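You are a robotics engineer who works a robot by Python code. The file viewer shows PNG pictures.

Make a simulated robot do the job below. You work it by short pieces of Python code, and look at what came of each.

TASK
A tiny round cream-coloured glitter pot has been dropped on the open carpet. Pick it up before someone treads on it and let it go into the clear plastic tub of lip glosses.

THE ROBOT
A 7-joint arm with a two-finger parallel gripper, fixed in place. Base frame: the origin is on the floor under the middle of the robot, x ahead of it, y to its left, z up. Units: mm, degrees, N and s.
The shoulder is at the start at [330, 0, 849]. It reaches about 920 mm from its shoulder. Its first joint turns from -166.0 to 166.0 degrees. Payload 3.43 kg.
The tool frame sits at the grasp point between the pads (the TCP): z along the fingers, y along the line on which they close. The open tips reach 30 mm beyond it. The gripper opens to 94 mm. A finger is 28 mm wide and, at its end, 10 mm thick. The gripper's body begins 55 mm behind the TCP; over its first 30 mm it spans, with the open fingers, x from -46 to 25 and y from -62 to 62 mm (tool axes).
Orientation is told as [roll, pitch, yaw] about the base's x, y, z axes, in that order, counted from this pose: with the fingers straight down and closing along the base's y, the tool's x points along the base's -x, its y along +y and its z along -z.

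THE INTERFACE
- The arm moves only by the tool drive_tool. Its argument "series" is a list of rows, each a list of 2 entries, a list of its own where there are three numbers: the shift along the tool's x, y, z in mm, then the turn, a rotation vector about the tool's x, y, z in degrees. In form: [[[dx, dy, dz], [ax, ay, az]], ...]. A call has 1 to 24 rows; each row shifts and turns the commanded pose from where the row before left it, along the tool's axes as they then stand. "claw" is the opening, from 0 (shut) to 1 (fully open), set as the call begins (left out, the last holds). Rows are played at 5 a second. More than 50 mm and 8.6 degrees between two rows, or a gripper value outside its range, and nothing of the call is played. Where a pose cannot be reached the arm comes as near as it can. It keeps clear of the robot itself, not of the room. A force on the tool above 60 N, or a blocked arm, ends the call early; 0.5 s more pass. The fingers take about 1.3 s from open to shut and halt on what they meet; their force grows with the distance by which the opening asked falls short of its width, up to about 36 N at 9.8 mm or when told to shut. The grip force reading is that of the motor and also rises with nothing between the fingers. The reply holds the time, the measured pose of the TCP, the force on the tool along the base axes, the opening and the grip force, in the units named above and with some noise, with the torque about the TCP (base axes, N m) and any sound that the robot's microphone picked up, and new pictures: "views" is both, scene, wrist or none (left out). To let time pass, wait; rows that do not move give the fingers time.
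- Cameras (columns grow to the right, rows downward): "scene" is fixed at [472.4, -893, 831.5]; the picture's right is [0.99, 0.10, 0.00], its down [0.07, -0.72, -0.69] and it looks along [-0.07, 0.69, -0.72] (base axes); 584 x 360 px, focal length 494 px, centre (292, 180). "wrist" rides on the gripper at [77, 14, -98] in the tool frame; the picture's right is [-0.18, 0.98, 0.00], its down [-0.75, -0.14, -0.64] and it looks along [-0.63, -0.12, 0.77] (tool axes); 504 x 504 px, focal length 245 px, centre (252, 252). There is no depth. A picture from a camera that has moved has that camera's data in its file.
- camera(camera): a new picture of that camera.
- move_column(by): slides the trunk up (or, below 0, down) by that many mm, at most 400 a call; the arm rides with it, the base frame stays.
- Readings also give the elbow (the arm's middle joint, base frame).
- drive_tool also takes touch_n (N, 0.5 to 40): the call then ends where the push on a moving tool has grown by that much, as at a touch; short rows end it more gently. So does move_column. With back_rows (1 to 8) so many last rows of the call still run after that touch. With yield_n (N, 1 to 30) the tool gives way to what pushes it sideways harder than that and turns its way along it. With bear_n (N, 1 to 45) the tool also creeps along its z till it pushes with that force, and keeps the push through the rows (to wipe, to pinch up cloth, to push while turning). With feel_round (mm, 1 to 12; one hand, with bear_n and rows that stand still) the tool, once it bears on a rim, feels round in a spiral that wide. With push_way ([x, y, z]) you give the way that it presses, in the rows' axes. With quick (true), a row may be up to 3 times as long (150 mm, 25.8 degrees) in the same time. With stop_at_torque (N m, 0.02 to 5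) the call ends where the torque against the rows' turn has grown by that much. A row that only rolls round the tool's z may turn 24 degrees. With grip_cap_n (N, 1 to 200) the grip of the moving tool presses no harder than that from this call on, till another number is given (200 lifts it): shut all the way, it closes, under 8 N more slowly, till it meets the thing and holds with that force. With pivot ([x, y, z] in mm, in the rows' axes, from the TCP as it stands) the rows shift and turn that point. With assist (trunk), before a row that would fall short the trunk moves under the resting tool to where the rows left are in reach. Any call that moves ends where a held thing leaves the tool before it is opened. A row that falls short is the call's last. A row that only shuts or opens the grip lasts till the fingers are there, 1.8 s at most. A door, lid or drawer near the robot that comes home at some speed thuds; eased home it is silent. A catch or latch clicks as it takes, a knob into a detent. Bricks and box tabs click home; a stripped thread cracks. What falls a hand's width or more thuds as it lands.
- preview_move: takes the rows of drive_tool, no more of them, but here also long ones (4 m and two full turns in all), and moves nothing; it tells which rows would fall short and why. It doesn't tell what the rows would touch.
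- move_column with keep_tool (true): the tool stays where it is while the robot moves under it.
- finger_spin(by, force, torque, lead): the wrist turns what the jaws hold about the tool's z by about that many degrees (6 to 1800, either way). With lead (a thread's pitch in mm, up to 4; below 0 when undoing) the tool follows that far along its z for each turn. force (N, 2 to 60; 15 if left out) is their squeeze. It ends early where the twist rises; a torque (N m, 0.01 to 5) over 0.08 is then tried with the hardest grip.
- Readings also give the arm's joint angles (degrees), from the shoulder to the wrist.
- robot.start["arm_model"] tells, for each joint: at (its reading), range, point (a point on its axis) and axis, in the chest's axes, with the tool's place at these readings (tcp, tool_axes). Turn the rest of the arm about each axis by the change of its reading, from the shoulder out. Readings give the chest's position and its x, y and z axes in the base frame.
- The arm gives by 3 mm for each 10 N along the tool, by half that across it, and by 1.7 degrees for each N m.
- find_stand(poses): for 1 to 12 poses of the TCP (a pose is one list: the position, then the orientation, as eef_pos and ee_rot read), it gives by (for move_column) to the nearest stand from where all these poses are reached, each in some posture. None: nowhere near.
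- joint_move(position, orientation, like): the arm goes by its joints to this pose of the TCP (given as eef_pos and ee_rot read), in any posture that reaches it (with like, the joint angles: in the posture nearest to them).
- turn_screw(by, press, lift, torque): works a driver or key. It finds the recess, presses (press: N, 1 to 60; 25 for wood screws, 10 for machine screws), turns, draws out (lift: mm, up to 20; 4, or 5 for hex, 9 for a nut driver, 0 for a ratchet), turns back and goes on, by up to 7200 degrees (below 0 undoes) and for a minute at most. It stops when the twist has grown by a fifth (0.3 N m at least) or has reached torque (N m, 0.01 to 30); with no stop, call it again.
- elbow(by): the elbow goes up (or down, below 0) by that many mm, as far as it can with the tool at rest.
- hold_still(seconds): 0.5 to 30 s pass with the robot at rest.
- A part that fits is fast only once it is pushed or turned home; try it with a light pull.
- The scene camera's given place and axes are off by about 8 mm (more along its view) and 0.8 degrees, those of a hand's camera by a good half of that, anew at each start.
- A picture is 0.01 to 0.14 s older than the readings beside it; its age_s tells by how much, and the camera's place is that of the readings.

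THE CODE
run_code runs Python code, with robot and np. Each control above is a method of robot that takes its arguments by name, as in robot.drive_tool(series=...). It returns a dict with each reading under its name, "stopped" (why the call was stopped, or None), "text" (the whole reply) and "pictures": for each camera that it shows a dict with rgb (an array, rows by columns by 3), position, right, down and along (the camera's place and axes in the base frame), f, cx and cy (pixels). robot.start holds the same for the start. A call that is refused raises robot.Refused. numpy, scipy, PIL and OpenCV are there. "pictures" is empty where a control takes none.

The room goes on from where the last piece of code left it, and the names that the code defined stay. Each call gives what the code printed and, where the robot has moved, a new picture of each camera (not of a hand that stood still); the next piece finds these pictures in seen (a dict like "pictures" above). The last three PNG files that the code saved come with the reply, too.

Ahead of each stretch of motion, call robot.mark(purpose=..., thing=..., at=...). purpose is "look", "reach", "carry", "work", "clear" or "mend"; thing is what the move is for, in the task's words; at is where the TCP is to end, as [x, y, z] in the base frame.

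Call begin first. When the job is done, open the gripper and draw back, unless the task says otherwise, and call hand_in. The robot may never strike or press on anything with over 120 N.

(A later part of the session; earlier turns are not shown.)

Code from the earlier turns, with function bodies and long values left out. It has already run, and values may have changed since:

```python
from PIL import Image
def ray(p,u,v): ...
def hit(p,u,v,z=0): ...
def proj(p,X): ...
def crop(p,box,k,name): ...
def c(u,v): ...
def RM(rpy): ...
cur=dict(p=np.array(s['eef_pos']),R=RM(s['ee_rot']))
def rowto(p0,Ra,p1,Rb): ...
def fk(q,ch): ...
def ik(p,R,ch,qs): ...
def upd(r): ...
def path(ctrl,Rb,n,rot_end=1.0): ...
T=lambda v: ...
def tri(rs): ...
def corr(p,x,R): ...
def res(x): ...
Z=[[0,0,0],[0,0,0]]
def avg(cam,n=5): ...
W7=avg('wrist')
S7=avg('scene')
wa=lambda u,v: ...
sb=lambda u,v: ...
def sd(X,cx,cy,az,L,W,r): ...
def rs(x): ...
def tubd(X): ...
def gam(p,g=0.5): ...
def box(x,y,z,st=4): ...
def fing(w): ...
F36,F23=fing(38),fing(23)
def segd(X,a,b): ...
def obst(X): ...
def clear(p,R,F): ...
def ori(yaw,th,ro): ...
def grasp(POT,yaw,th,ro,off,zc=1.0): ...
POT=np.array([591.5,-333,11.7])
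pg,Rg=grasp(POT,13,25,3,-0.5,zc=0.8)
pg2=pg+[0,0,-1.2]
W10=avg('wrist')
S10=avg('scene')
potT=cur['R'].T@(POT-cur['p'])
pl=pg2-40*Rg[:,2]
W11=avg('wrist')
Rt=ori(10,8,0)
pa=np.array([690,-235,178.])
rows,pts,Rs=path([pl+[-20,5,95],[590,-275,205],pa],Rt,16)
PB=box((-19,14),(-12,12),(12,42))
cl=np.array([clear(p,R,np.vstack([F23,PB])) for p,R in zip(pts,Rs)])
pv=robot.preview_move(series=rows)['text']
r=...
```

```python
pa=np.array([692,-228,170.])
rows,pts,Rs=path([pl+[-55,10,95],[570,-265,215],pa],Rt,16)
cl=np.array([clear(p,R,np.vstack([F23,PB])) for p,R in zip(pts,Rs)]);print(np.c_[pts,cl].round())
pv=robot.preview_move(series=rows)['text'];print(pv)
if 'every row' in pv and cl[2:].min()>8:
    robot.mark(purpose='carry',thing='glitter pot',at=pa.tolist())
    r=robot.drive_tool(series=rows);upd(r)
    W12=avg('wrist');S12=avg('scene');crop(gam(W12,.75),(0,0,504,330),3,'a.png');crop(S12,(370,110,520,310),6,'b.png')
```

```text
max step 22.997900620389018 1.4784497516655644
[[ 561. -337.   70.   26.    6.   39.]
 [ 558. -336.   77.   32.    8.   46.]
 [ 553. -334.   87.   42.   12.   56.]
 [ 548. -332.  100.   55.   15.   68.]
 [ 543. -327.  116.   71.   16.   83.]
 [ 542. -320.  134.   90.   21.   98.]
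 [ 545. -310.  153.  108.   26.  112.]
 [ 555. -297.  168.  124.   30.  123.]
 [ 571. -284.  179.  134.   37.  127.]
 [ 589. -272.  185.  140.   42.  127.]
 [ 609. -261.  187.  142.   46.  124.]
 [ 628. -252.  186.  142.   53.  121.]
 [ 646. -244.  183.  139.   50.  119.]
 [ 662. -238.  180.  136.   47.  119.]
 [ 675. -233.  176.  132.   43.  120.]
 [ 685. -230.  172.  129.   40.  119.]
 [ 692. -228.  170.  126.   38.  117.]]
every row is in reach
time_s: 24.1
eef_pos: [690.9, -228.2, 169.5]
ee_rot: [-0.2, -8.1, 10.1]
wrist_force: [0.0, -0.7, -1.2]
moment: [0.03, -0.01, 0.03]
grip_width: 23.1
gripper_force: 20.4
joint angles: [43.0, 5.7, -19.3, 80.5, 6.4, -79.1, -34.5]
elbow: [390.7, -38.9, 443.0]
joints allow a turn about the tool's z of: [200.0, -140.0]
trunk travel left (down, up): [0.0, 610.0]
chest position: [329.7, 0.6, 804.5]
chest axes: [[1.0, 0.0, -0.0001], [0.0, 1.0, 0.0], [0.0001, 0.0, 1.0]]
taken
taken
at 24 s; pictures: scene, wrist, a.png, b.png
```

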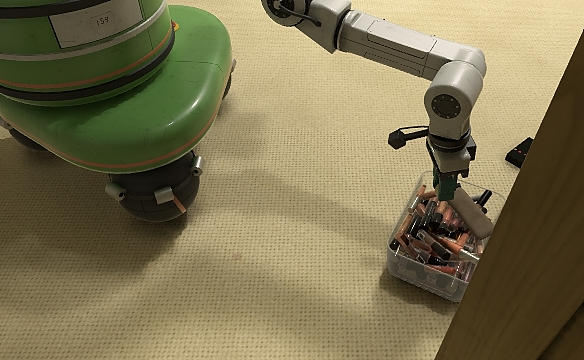

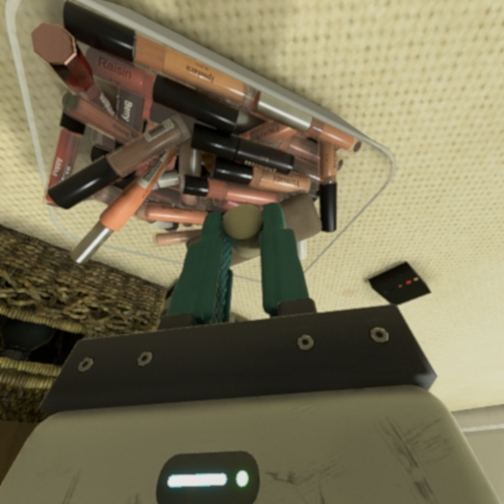

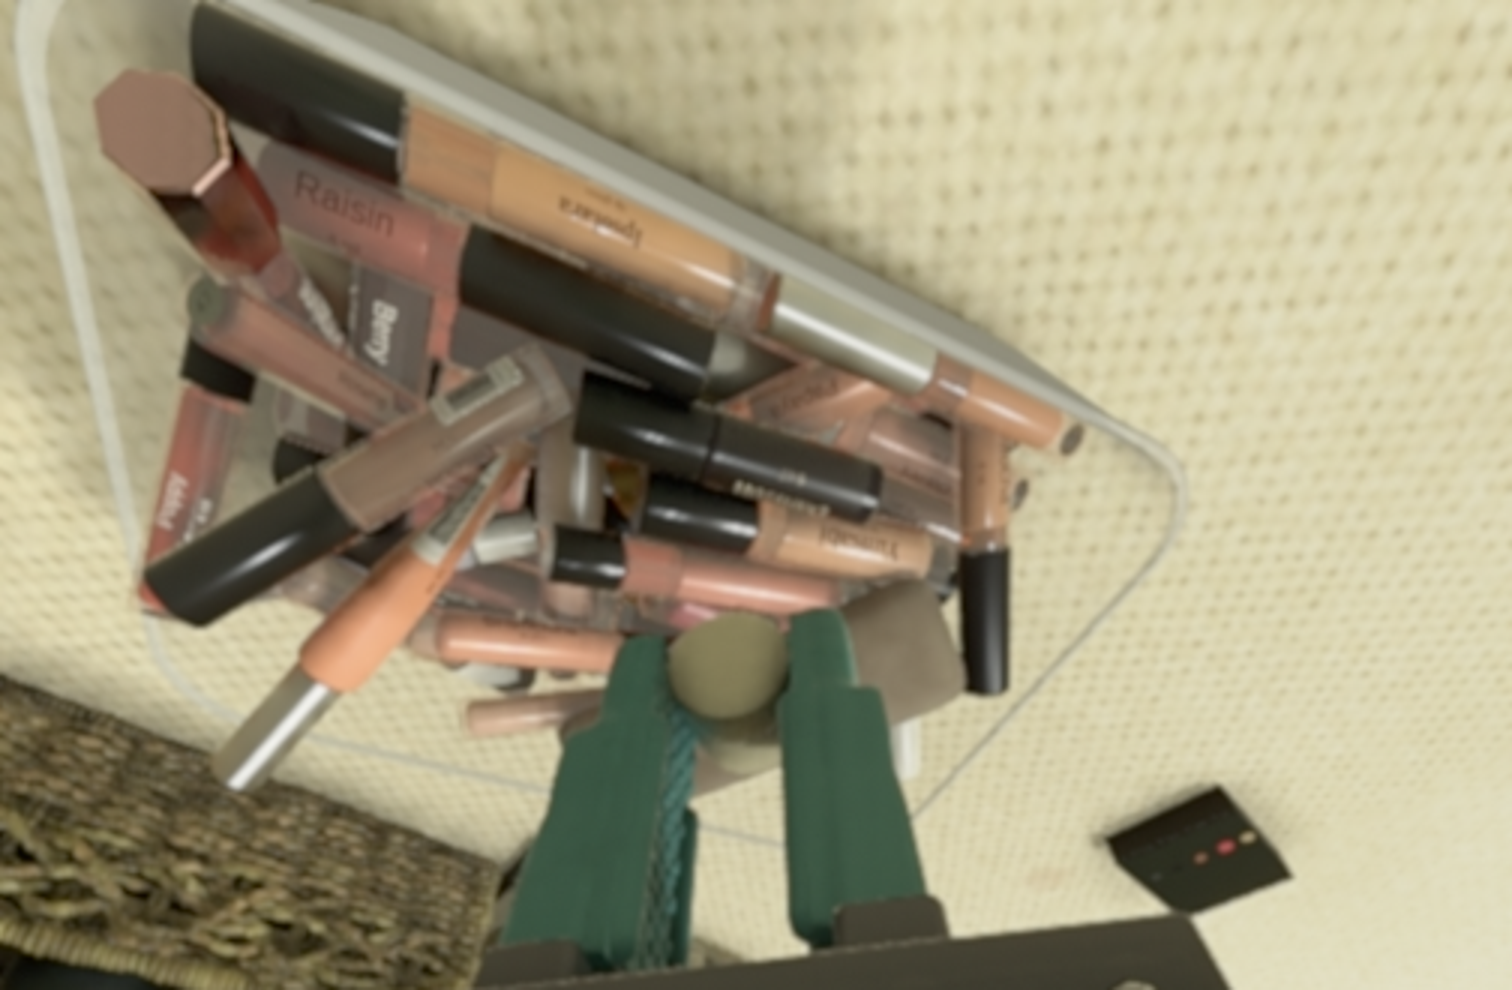

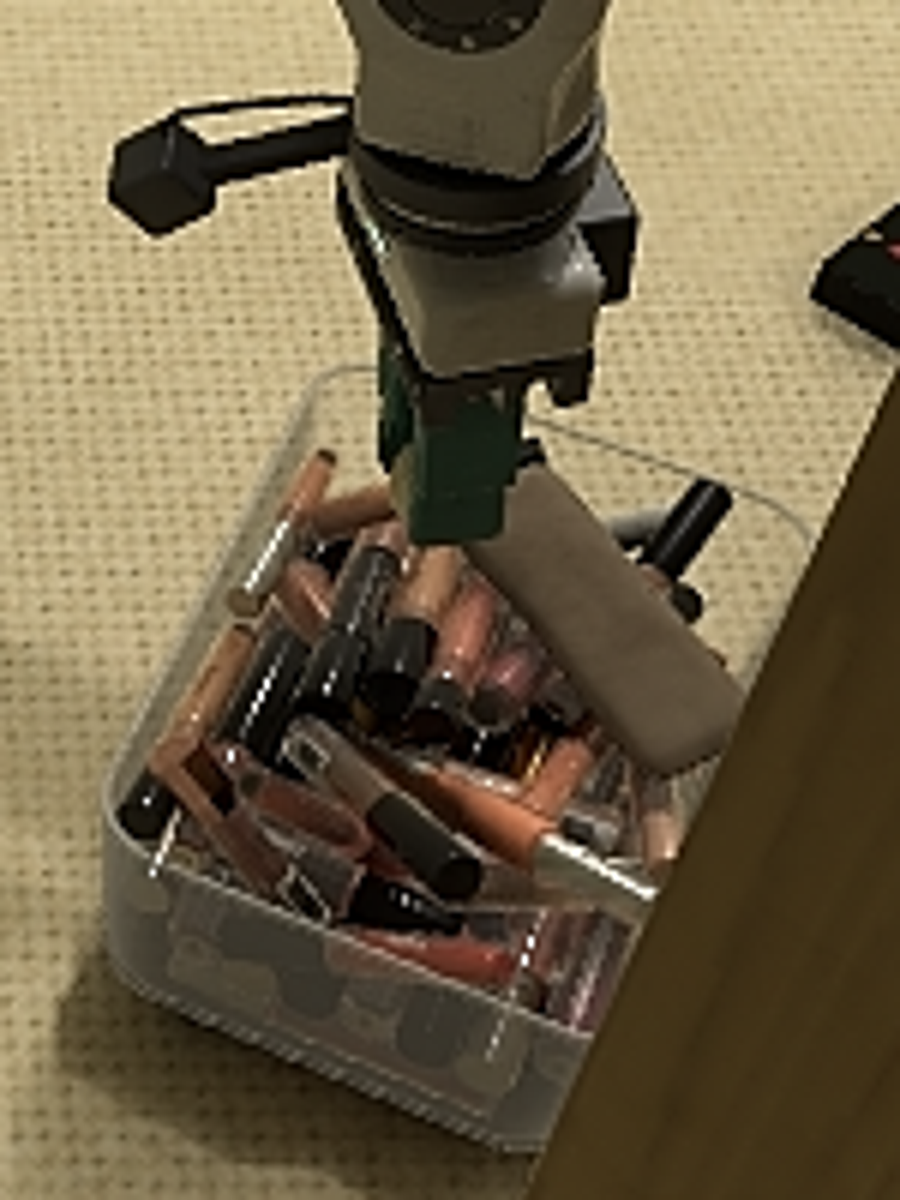

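```python
import cv2
from scipy.ndimage import gaussian_filter, map_coordinates
w12=lambda u,v:ray(W12,u/3,v/3);w7=lambda u,v:ray(W7,*wa(u,v));s7=lambda u,v:ray(S7,*sb(u,v))
for n,rr in dict(blackA_far=[w12(875,493),w7(1020,205),s7(548,345)],blackA_near=[w12(580,410),w7(580,495),s7(472,540)],
  B_near=[w12(645,505),w7(700,510),s7(555,515)],B_far=[w12(930,552),s7(630,310)],C_near=[w12(553,555),w7(635,645),s7(618,562)],C_far=[w12(835,597),w7(1045,370),s7(680,385)],
  silver_near=[w12(775,305),w7(755,230),s7(362,402)],silver_far=[w12(1072,438),s7(475,208)],cross_mid=[w12(985,547),s7(600,255)],cross_end=[w12(987,685),s7(760,198)],
  raisincap_far=[w12(710,365),w7(690,335),s7(430,450)],pal_corner=[w12(925,582),s7(640,290)],pal_c2=[w12(965,690),s7(762,220)],diag=[w12(745,410),w7(735,320)],pink=[w12(690,612),w7(810,565),s7(715,505)]).items():
    X,e=tri(rr);print(n,X.round(),np.round(e,1))
xs=np.arange(590,820,1.);ys=np.arange(-110,-400,-1.);GX,GY=np.meshgrid(xs,ys)
def warp(p,z,dx=0):
    r=np.stack([GX+dx,GY,z+0*GX],-1)-p['position'];d=r@p['along']
    u=p['cx']+p['f']*(r@p['right'])/d-.5;v=p['cy']+p['f']*(r@p['down'])/d-.5
    return np.stack([map_coordinates(p['rgb'][...,k],[v,u],order=1) for k in range(3)],-1)
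zs=np.arange(20,120,2.);cost=[]
for z in zs:
    a,b,c_=warp(W12,z),warp(W7,z),warp(S7,z,-4)
    cost.append(gaussian_filter(np.minimum(np.abs(a-b).mean(-1),40)+0.6*np.minimum(np.abs(a-c_).mean(-1),40),4))
H=zs[np.argmin(cost,0)]
o=warp(W12,H).astype(np.uint8);h=cv2.applyColorMap(((H-20)*2.55).astype(np.uint8),cv2.COLORMAP_JET)[...,::-1]
im=cv2.resize(np.hstack([o,h]),None,fx=3.5,fy=3.5);Image.fromarray(im).save('a.png')
print('   ',xs[50:170:10]);
for j in range(40,230,10):print(ys[j],H[j,50:170:10].astype(int))
```

```text
blackA_far [ 693. -192.   68.] [3.8 1.6 2.7]
blackA_near [ 667. -264.   73.] [4.5 2.2 2.9]
B_near [ 689. -252.   74.] [5.5 1.6 5.2]
B_far [ 716. -171.   61.] [2.3 2.3]
C_near [ 698. -276.   85.] [4.7 2.5 3.3]
C_far [ 725. -201.   69.] [3.8 1.6 4.3]
silver_near [ 646. -220.   75.] [4.6 3.4 6.5]
silver_far [ 679. -142.   67.] [3.6 3.6]
cross_mid [ 709. -158.   69.] [3.2 3.2]
cross_end [ 745. -154.   89.] [1.8 1.8]
raisincap_far [ 659. -234.   71.] [4.1 2.6 2.7]
pal_corner [ 716. -175.   75.] [3.3 3.3]
pal_c2 [ 745. -162.   90.] [2.8 2.8]
diag [ 686. -226.   39.] [2.8 2.8]
pink [ 727. -245.   72.] [4.8 3.1 2.7]
    [640. 650. 660. 670. 680. 690. 700. 710. 720. 730. 740. 750.]
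-150.0 [ 66  88  96 118  96  88 100 118  68  58  44  32]
-160.0 [ 68  94  76 106 106 112  24  80  74  78  82  82]
-170.0 [100  74  72  74  64  42  32  28  20  20  54  40]
-180.0 [70 68 70 74 60 44 36 42 32 28 60 50]
-190.0 [66 70 68 70 52 68 40 62 60 58 52 46]
-200.0 [66 64 70 64 54 66 50 64 62 60 66 56]
-210.0 [82 98 86 56 44 54 70 64 68 84 74 64]
-220.0 [ 32 104  62  58  60  54  42 118  68  98  88  78]
-230.0 [ 64  74  68  74  64  52  64  30 118 108  98  88]
-240.0 [110  68  56  72  62  70  62  72 108 102  92  84]
-250.0 [66 64 54 66 54 68 60 68 96 94 86 76]
-260.0 [68 60 48 64 56 42 32 44 24 20 92 84]
-270.0 [ 74  62  44  36  58  26  20  70  22  20 102  90]
-280.0 [70 66 38 24 68 56 44 66 84 74 70 50]
-290.0 [50 50 62 48 72 64 46 88 34 70 68 48]
-300.0 [ 76 100  82  34  30  74  62  88  82  52  42  36]
-310.0 [ 94  88  82  76  64  42  74  62 118  74  46  36]
-320.0 [50 30 20 60 30 26 20 22 76 72 56 46]
-330.0 [42 24 20 28 76 24 20 24 20 90 88 80]
at 24 s; pictures: a.png
```

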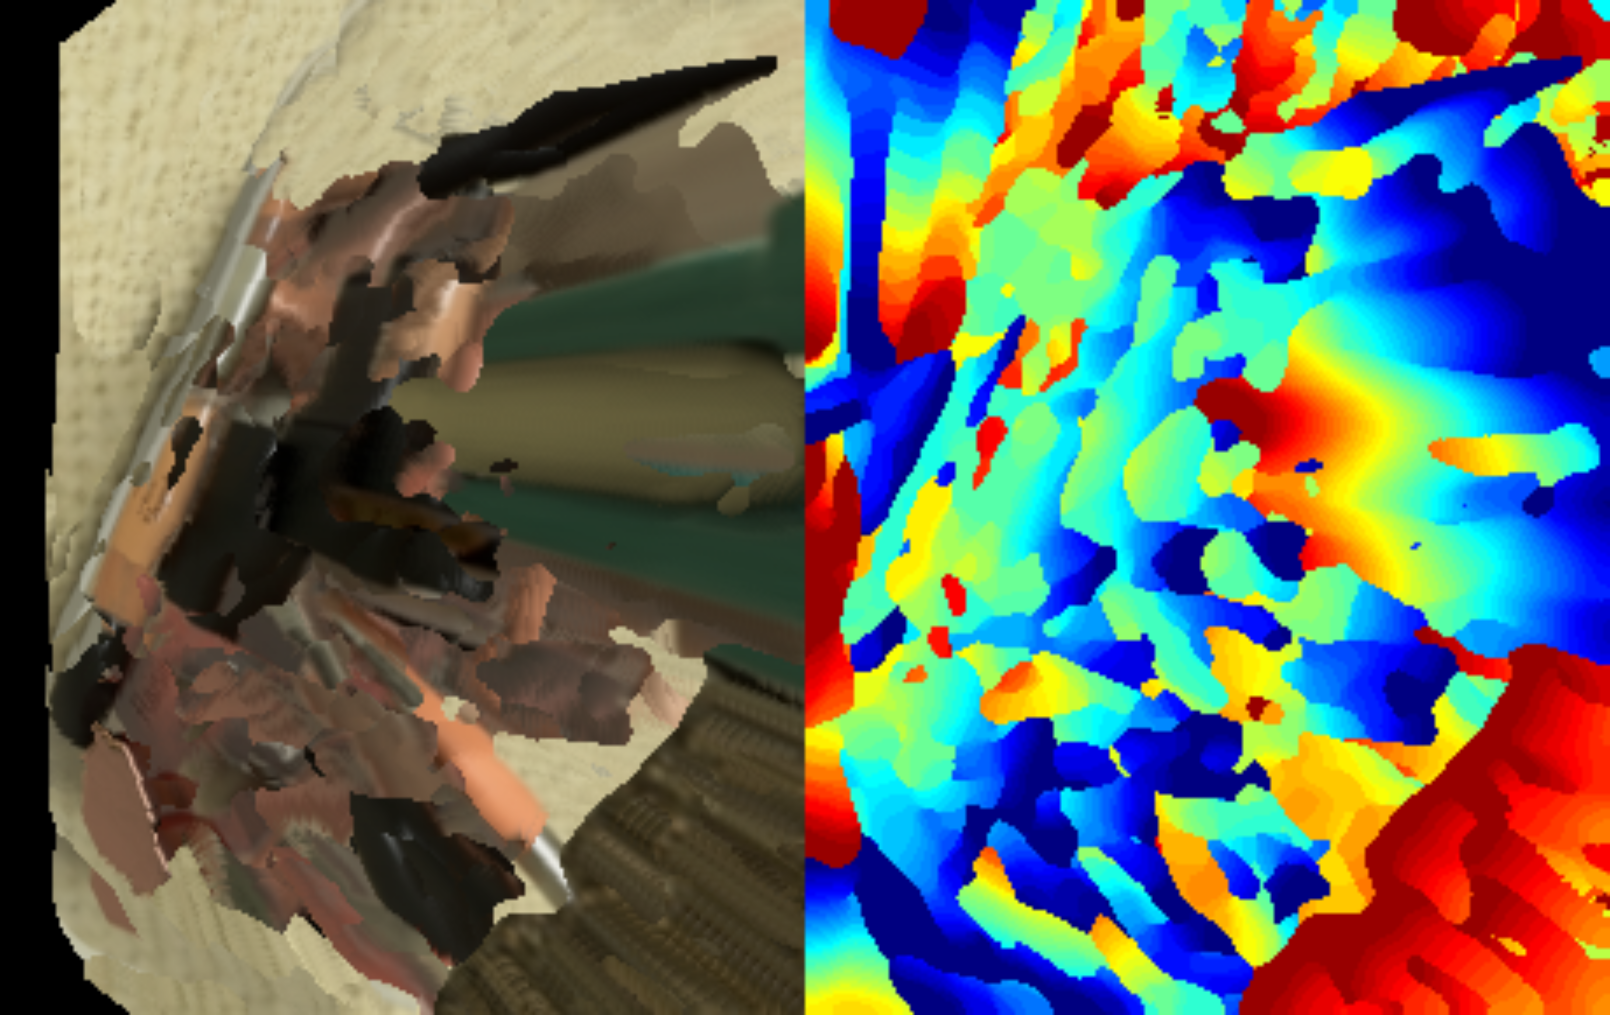

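```python
for n,uv,z in (('pocket',(890,435),62),('blackA',(875,493),68),('silver mid',(930,372),72),('silver far',(1072,438),67),('cross',(982,435),55),('crossmid',(985,547),69),('B',(930,552),62),('rim',(900,305),89),('rim2',(1150,560),89),('rim3',(90,350),89)):
    X=hit(W12,uv[0]/3,uv[1]/3,z);print(n,X.round(),tubd(X).round())
from PIL import ImageDraw
def mark(p,box,k,pts,name):
    crop(p,box,k,name);im=Image.open(name);d=ImageDraw.Draw(im)
    for X in pts:
        u,v=(proj(p,X)-box[:2])*k;rr=12*p['f']/((np.array(X)-p['position'])@p['along'])*k;d.ellipse((u-rr,v-rr,u+rr,v+rr),outline='cyan',width=2)
    im.save(name)
G=hit(W12,890/3,435/3,62)
mark(gam(W12,.75),(220,70,400,240),6,[G],'a.png');mark(S7,(385,165,485,255),10,[G],'b.png')
```

```text
pocket [ 683. -186.   62.] [-29.]
blackA [ 696. -189.   68.] [-43.]
silver mid [ 664. -181.   72.] [-11.]
silver far [ 683. -140.   67.] [-11.]
cross [ 687. -160.   55.] [-21.]
crossmid [ 713. -156.   69.] [-24.]
B [ 718. -170.   62.] [-33.]
rim [ 646. -193.   89.] [0.]
rim2 [ 705. -120.   89.] [3.]
rim3 [ 651. -354.   89.] [0.]
at 24 s; pictures: a.png, b.png
```

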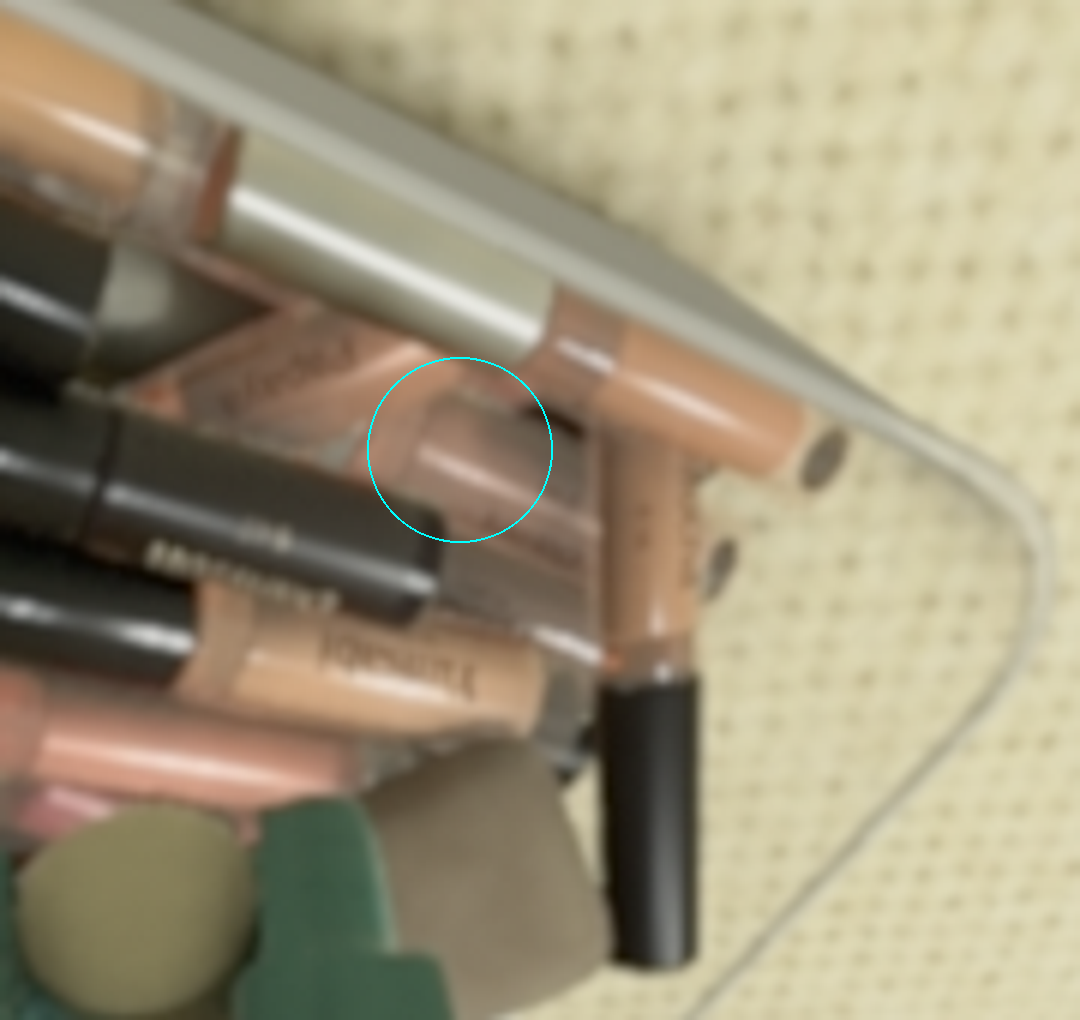

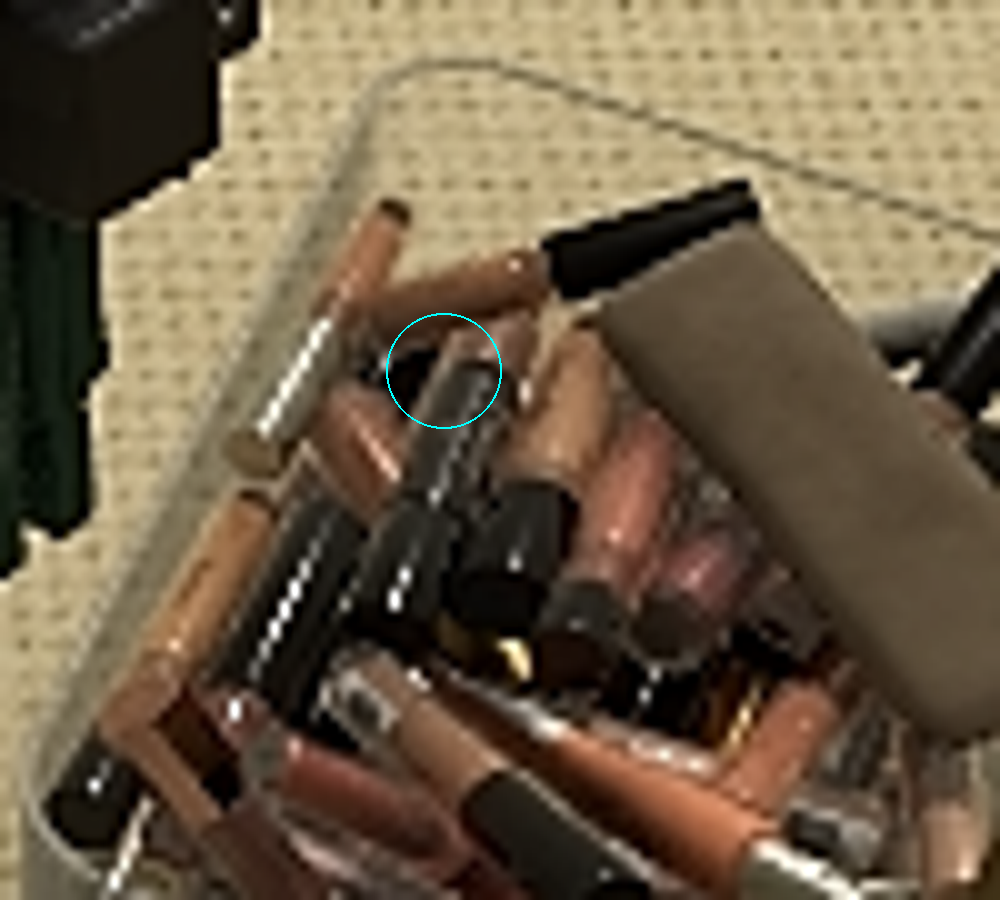

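```python
cur['p']=pa.copy();cur['R']=Rt.copy()
Rr=ori(0,6,0);pr=np.array([690,-176,84.])-Rr@potT
rows,pts,Rs=path([[pr[0],pr[1]-3,155],pr],Rr,9)
print(pr,clear(pr,Rr,fing(33)),robot.preview_move(series=rows)['text'])
robot.mark(purpose='carry',thing='glitter pot',at=pr.tolist())
r=robot.drive_tool(series=rows,touch_n=2.5);upd(r)
W13=avg('wrist');S13=avg('scene');crop(gam(W13,.7),(110,90,380,320),4,'a.png');crop(S13,(385,155,485,255),10,'b.png')
```

```text
max step 12.726304986126204 1.5247351985988995
[ 684.57534314 -176.42489067  110.07915961] (np.float64(78.7801042617523), np.float64(-55.23845209425117), np.float64(73.27519212281388)) every row is in reach
time_s: 28.0
eef_pos: [683.4, -176.8, 110.3]
ee_rot: [-0.1, -6.3, 0.0]
wrist_force: [0.3, 0.5, -1.3]
moment: [-0.01, -0.02, -0.02]
grip_width: 23.1
gripper_force: 20.2
joint angles: [37.8, 3.9, -21.9, 71.3, 3.2, -69.0, -17.0]
elbow: [386.2, -24.4, 437.0]
joints allow a turn about the tool's z of: [190.0, -150.0]
trunk travel left (down, up): [0.0, 610.0]
chest position: [329.7, 0.6, 804.5]
chest axes: [[1.0, 0.0, -0.0001], [0.0, 1.0, 0.0], [0.0001, 0.0, 1.0]]
taken
taken
at 28 s; pictures: scene, wrist, a.png, b.png
```

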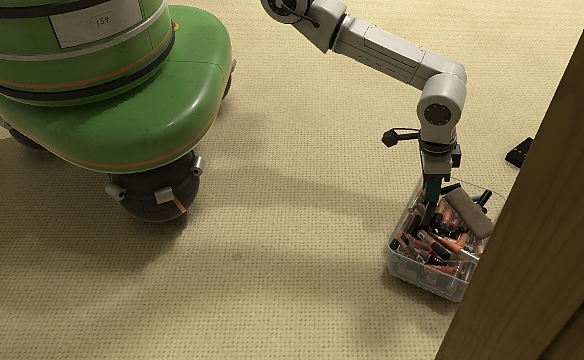

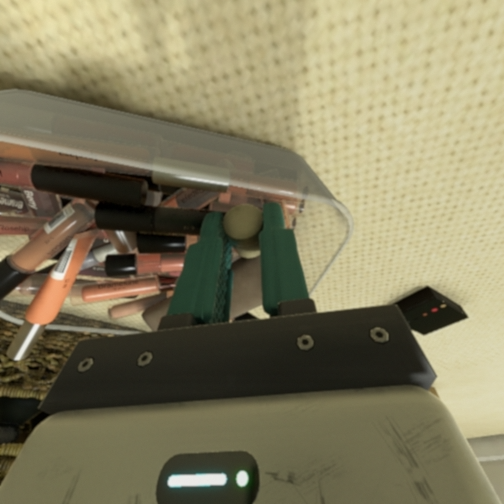

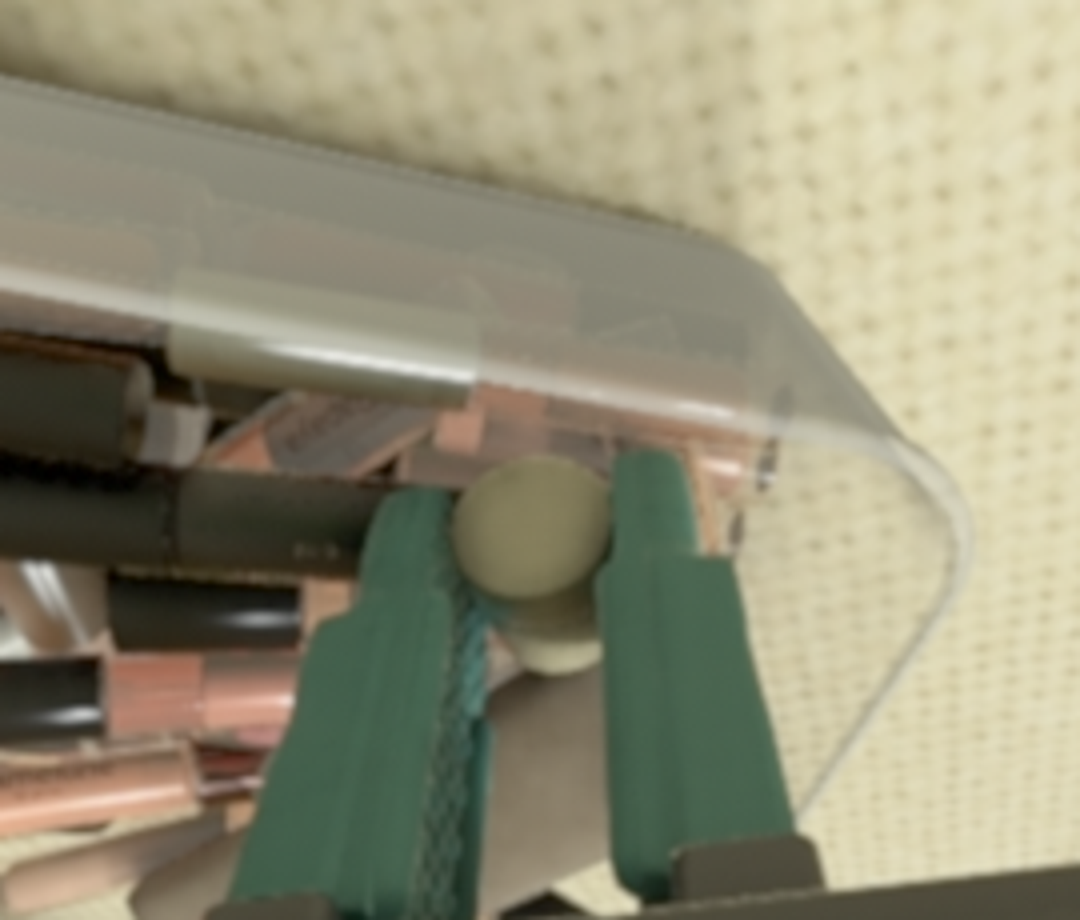

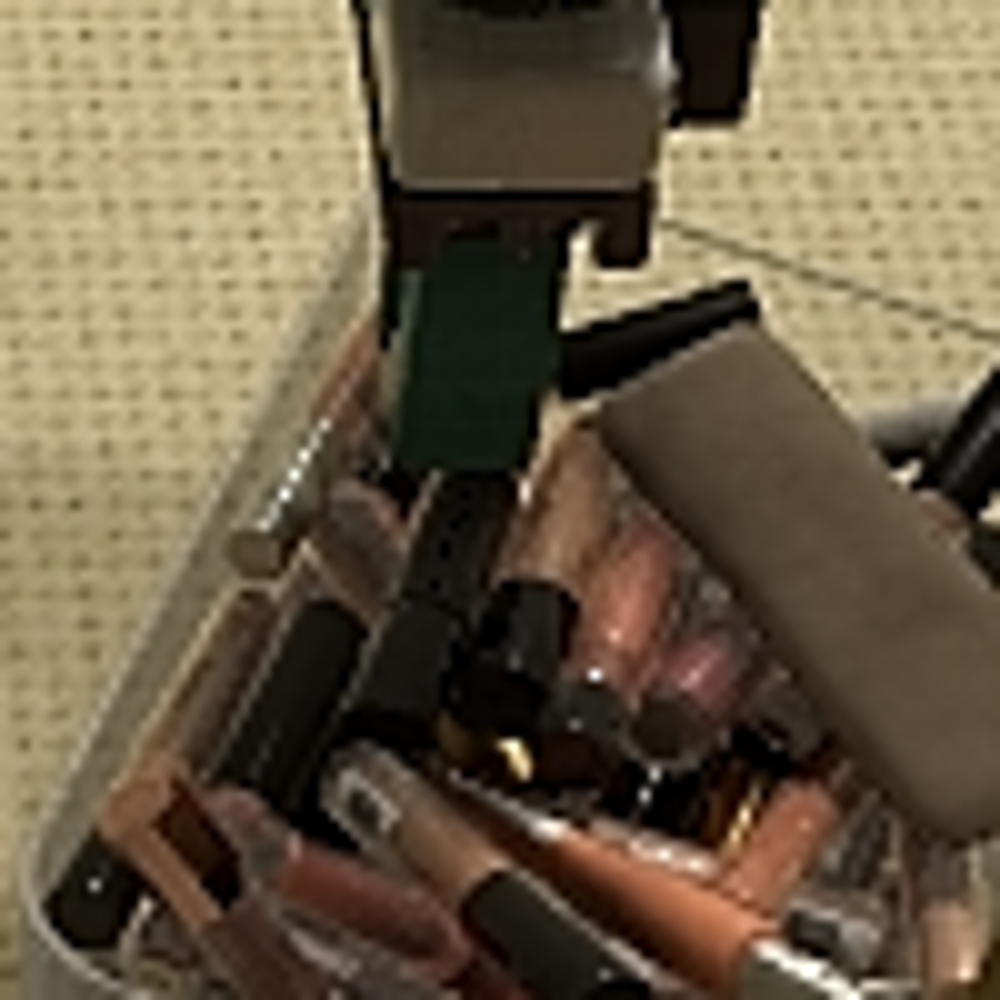

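```python
robot.mark(purpose='clear',thing='glitter pot',at=cur['p'].tolist())
r=robot.drive_tool(series=[Z],claw=0.35);upd(r)
W14=avg('wrist');S14=avg('scene');crop(gam(W14,.7),(110,90,380,320),4,'a.png');crop(S14,(385,155,485,255),10,'b.png')
```

```text
time_s: 28.7
eef_pos: [683.4, -176.7, 110.1]
ee_rot: [-0.1, -6.3, 0.0]
wrist_force: [-0.6, -0.3, -0.2]
mean force: [-0.03, 0.0, -0.09]
moment: [0.03, 0.0, -0.01]
grip_width: 33.2
gripper_force: 0.0
joint angles: [37.8, 3.9, -21.9, 71.3, 3.2, -68.9, -17.0]
elbow: [386.2, -24.4, 437.0]
joints allow a turn about the tool's z of: [190.0, -150.0]
trunk travel left (down, up): [0.0, 610.0]
chest position: [329.7, 0.6, 804.5]
chest axes: [[1.0, 0.0, -0.0001], [0.0, 1.0, 0.0], [0.0001, 0.0, 1.0]]
taken
taken
at 29 s; pictures: scene, wrist, a.png, b.png
```

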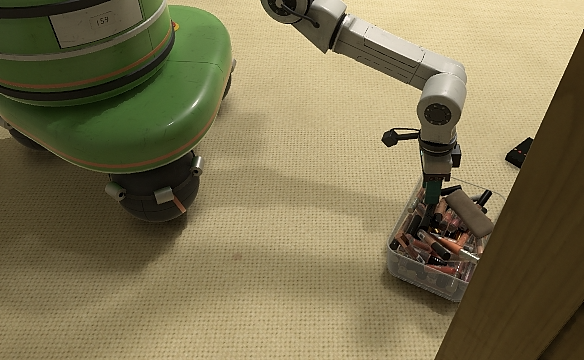

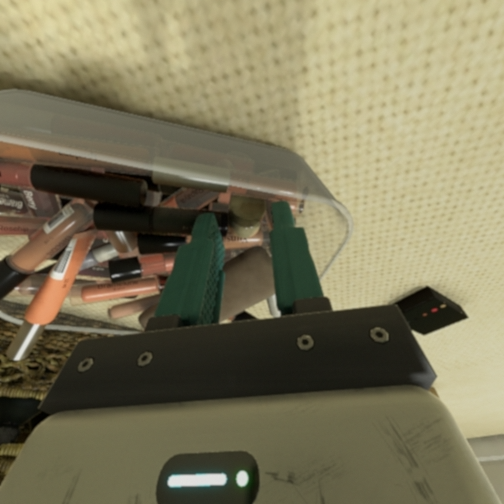

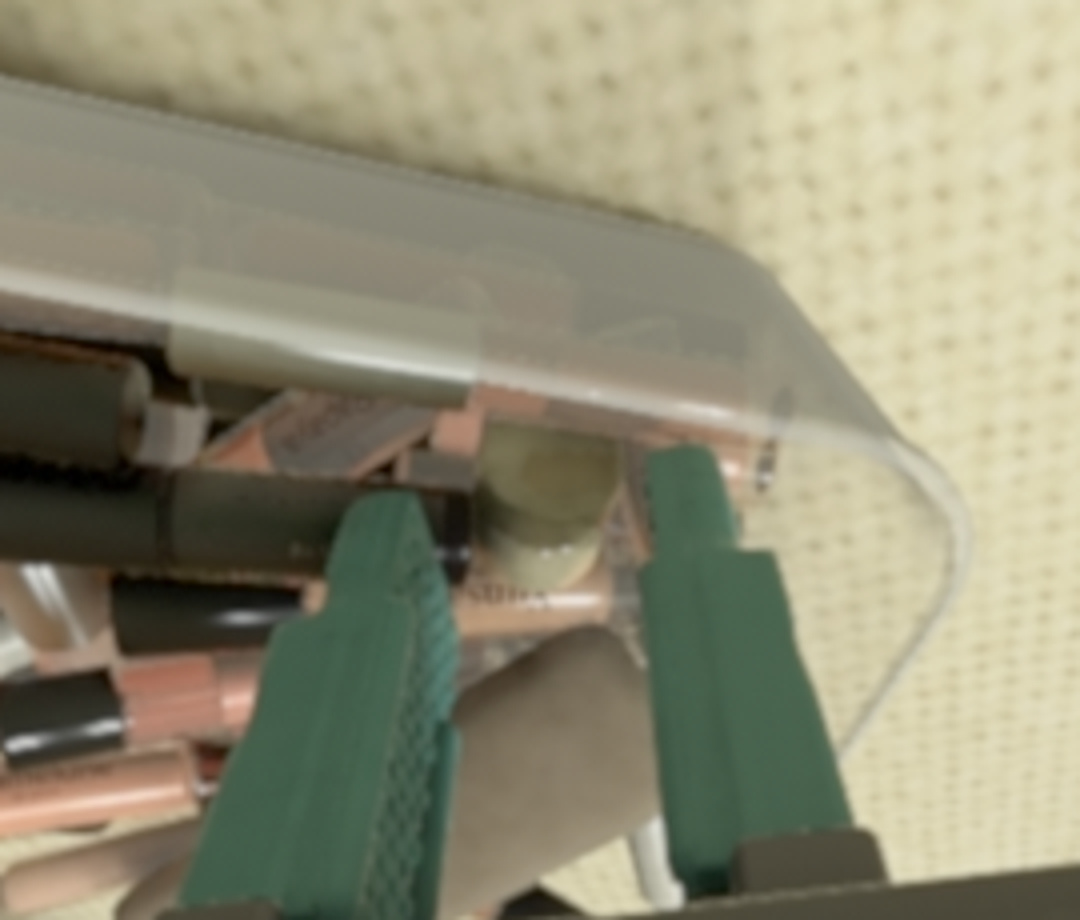

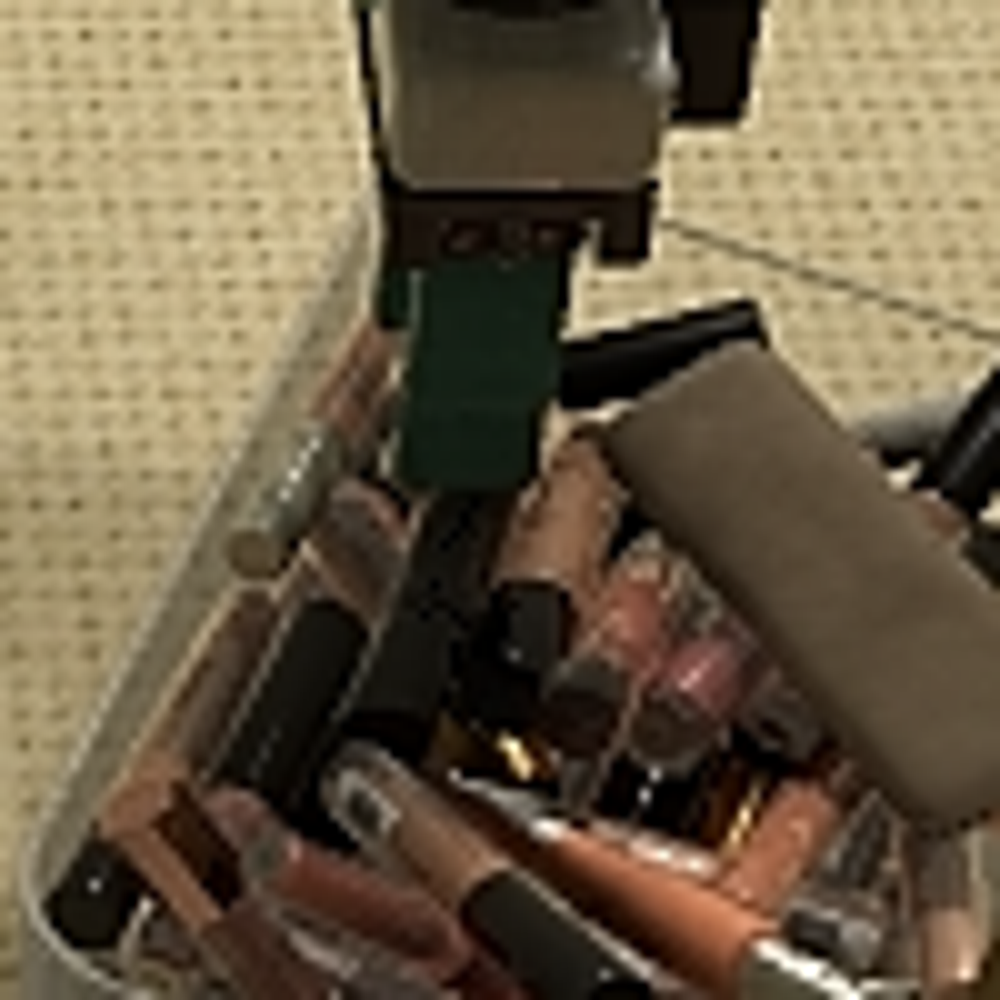

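```python
cur['p']=pr.copy();cur['R']=Rr.copy()
way=[pr+np.array(d) for d in ((0,0,0),(0,0,16),(-2,0,42),(-8,-2,72),(-18,-5,102),(-30,-9,126),(-40,-12,142),(-45,-14,150))]
rows=[rowto(way[i],Rr,way[i+1],Rr) for i in range(len(way)-1)]
print(robot.preview_move(series=rows)['text'])
robot.mark(purpose='clear',thing='glitter pot',at=way[-1].tolist())
r=robot.drive_tool(series=rows,claw=0.8);upd(r)
W15=avg('wrist');S15=avg('scene');crop(gam(W15,.75),(90,70,350,270),5,'a.png');crop(S15,(380,160,515,310),8,'b.png')
```

```text
every row is in reach
time_s: 30.6
eef_pos: [638.4, -190.7, 260.2]
ee_rot: [-0.1, -6.4, 0.0]
wrist_force: [0.7, -0.1, -0.4]
moment: [-0.05, -0.04, 0.03]
grip_width: 75.5
gripper_force: 0.0
joint angles: [40.4, -4.5, -16.4, 106.9, 1.2, -96.7, -24.0]
elbow: [342.0, 4.0, 430.3]
joints allow a turn about the tool's z of: [200.0, -150.0]
trunk travel left (down, up): [0.0, 610.0]
chest position: [329.7, 0.6, 804.5]
chest axes: [[1.0, 0.0, -0.0001], [0.0, 1.0, 0.0], [0.0001, 0.0, 1.0]]
taken
taken
at 31 s; pictures: scene, wrist, a.png, b.png
```

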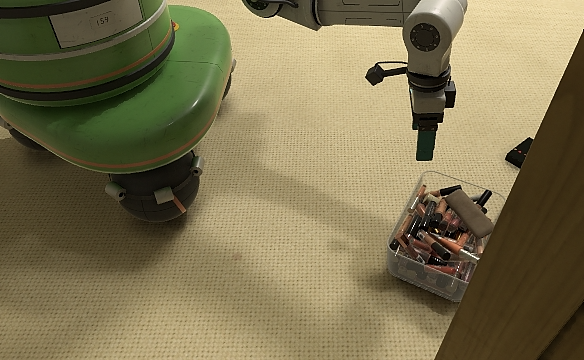

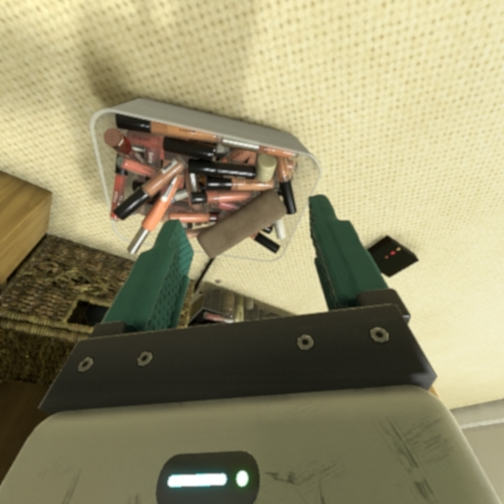

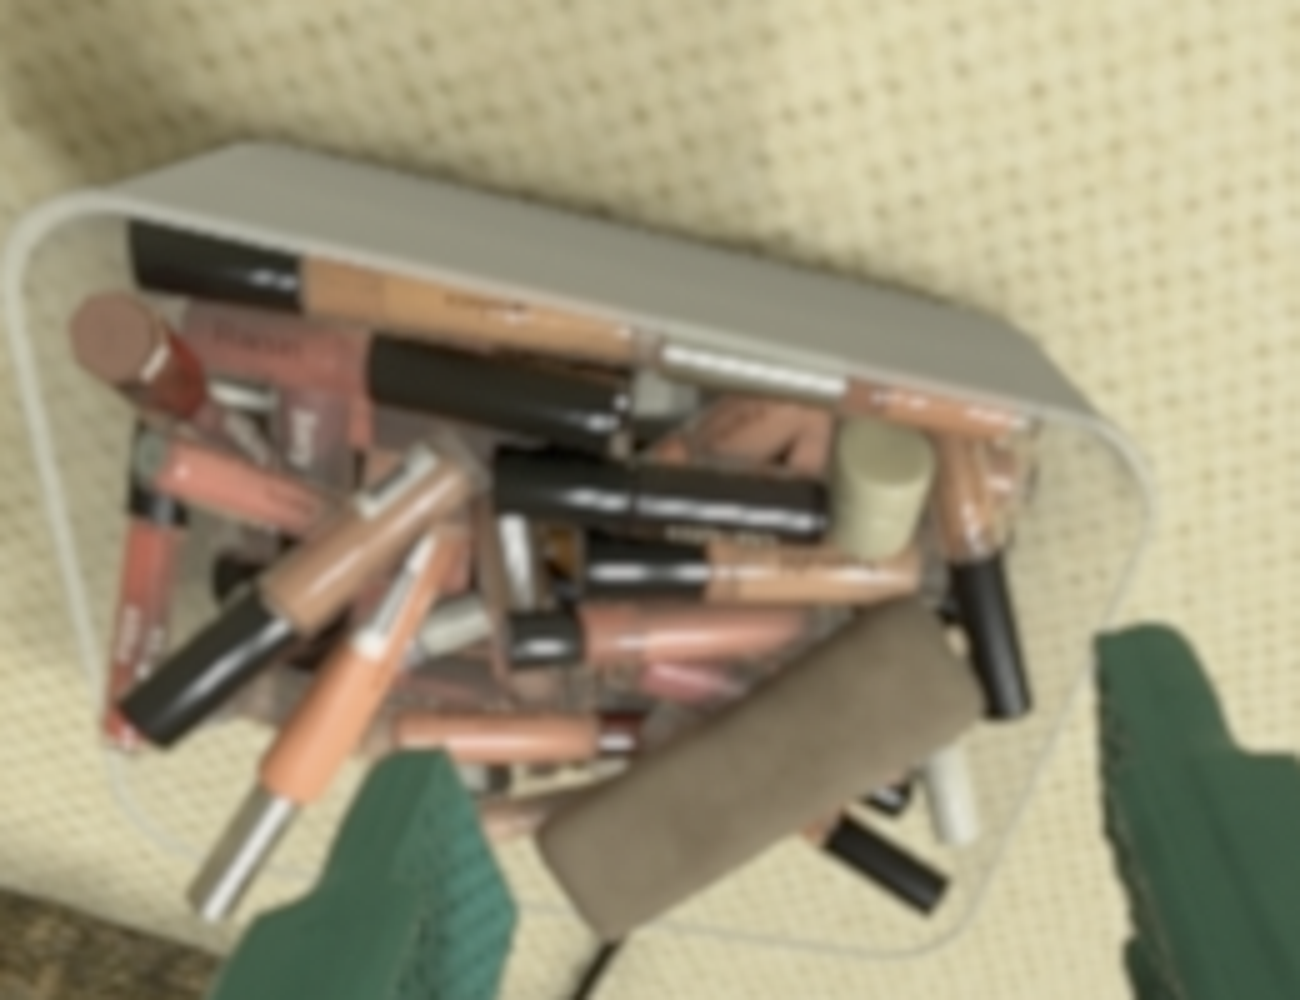

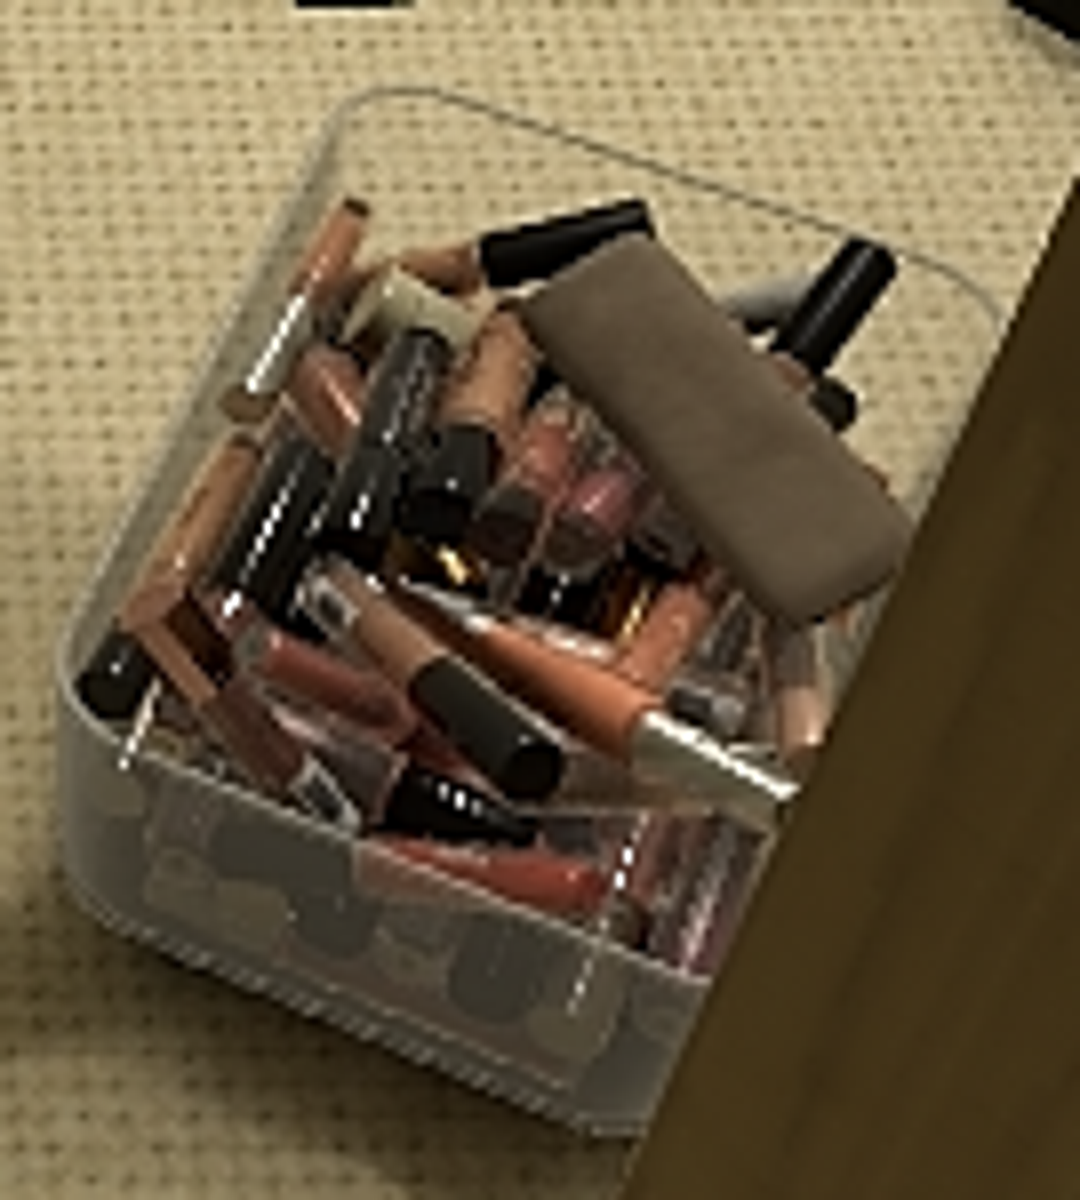

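Request:
hand_in()

```text
Handed in.
```

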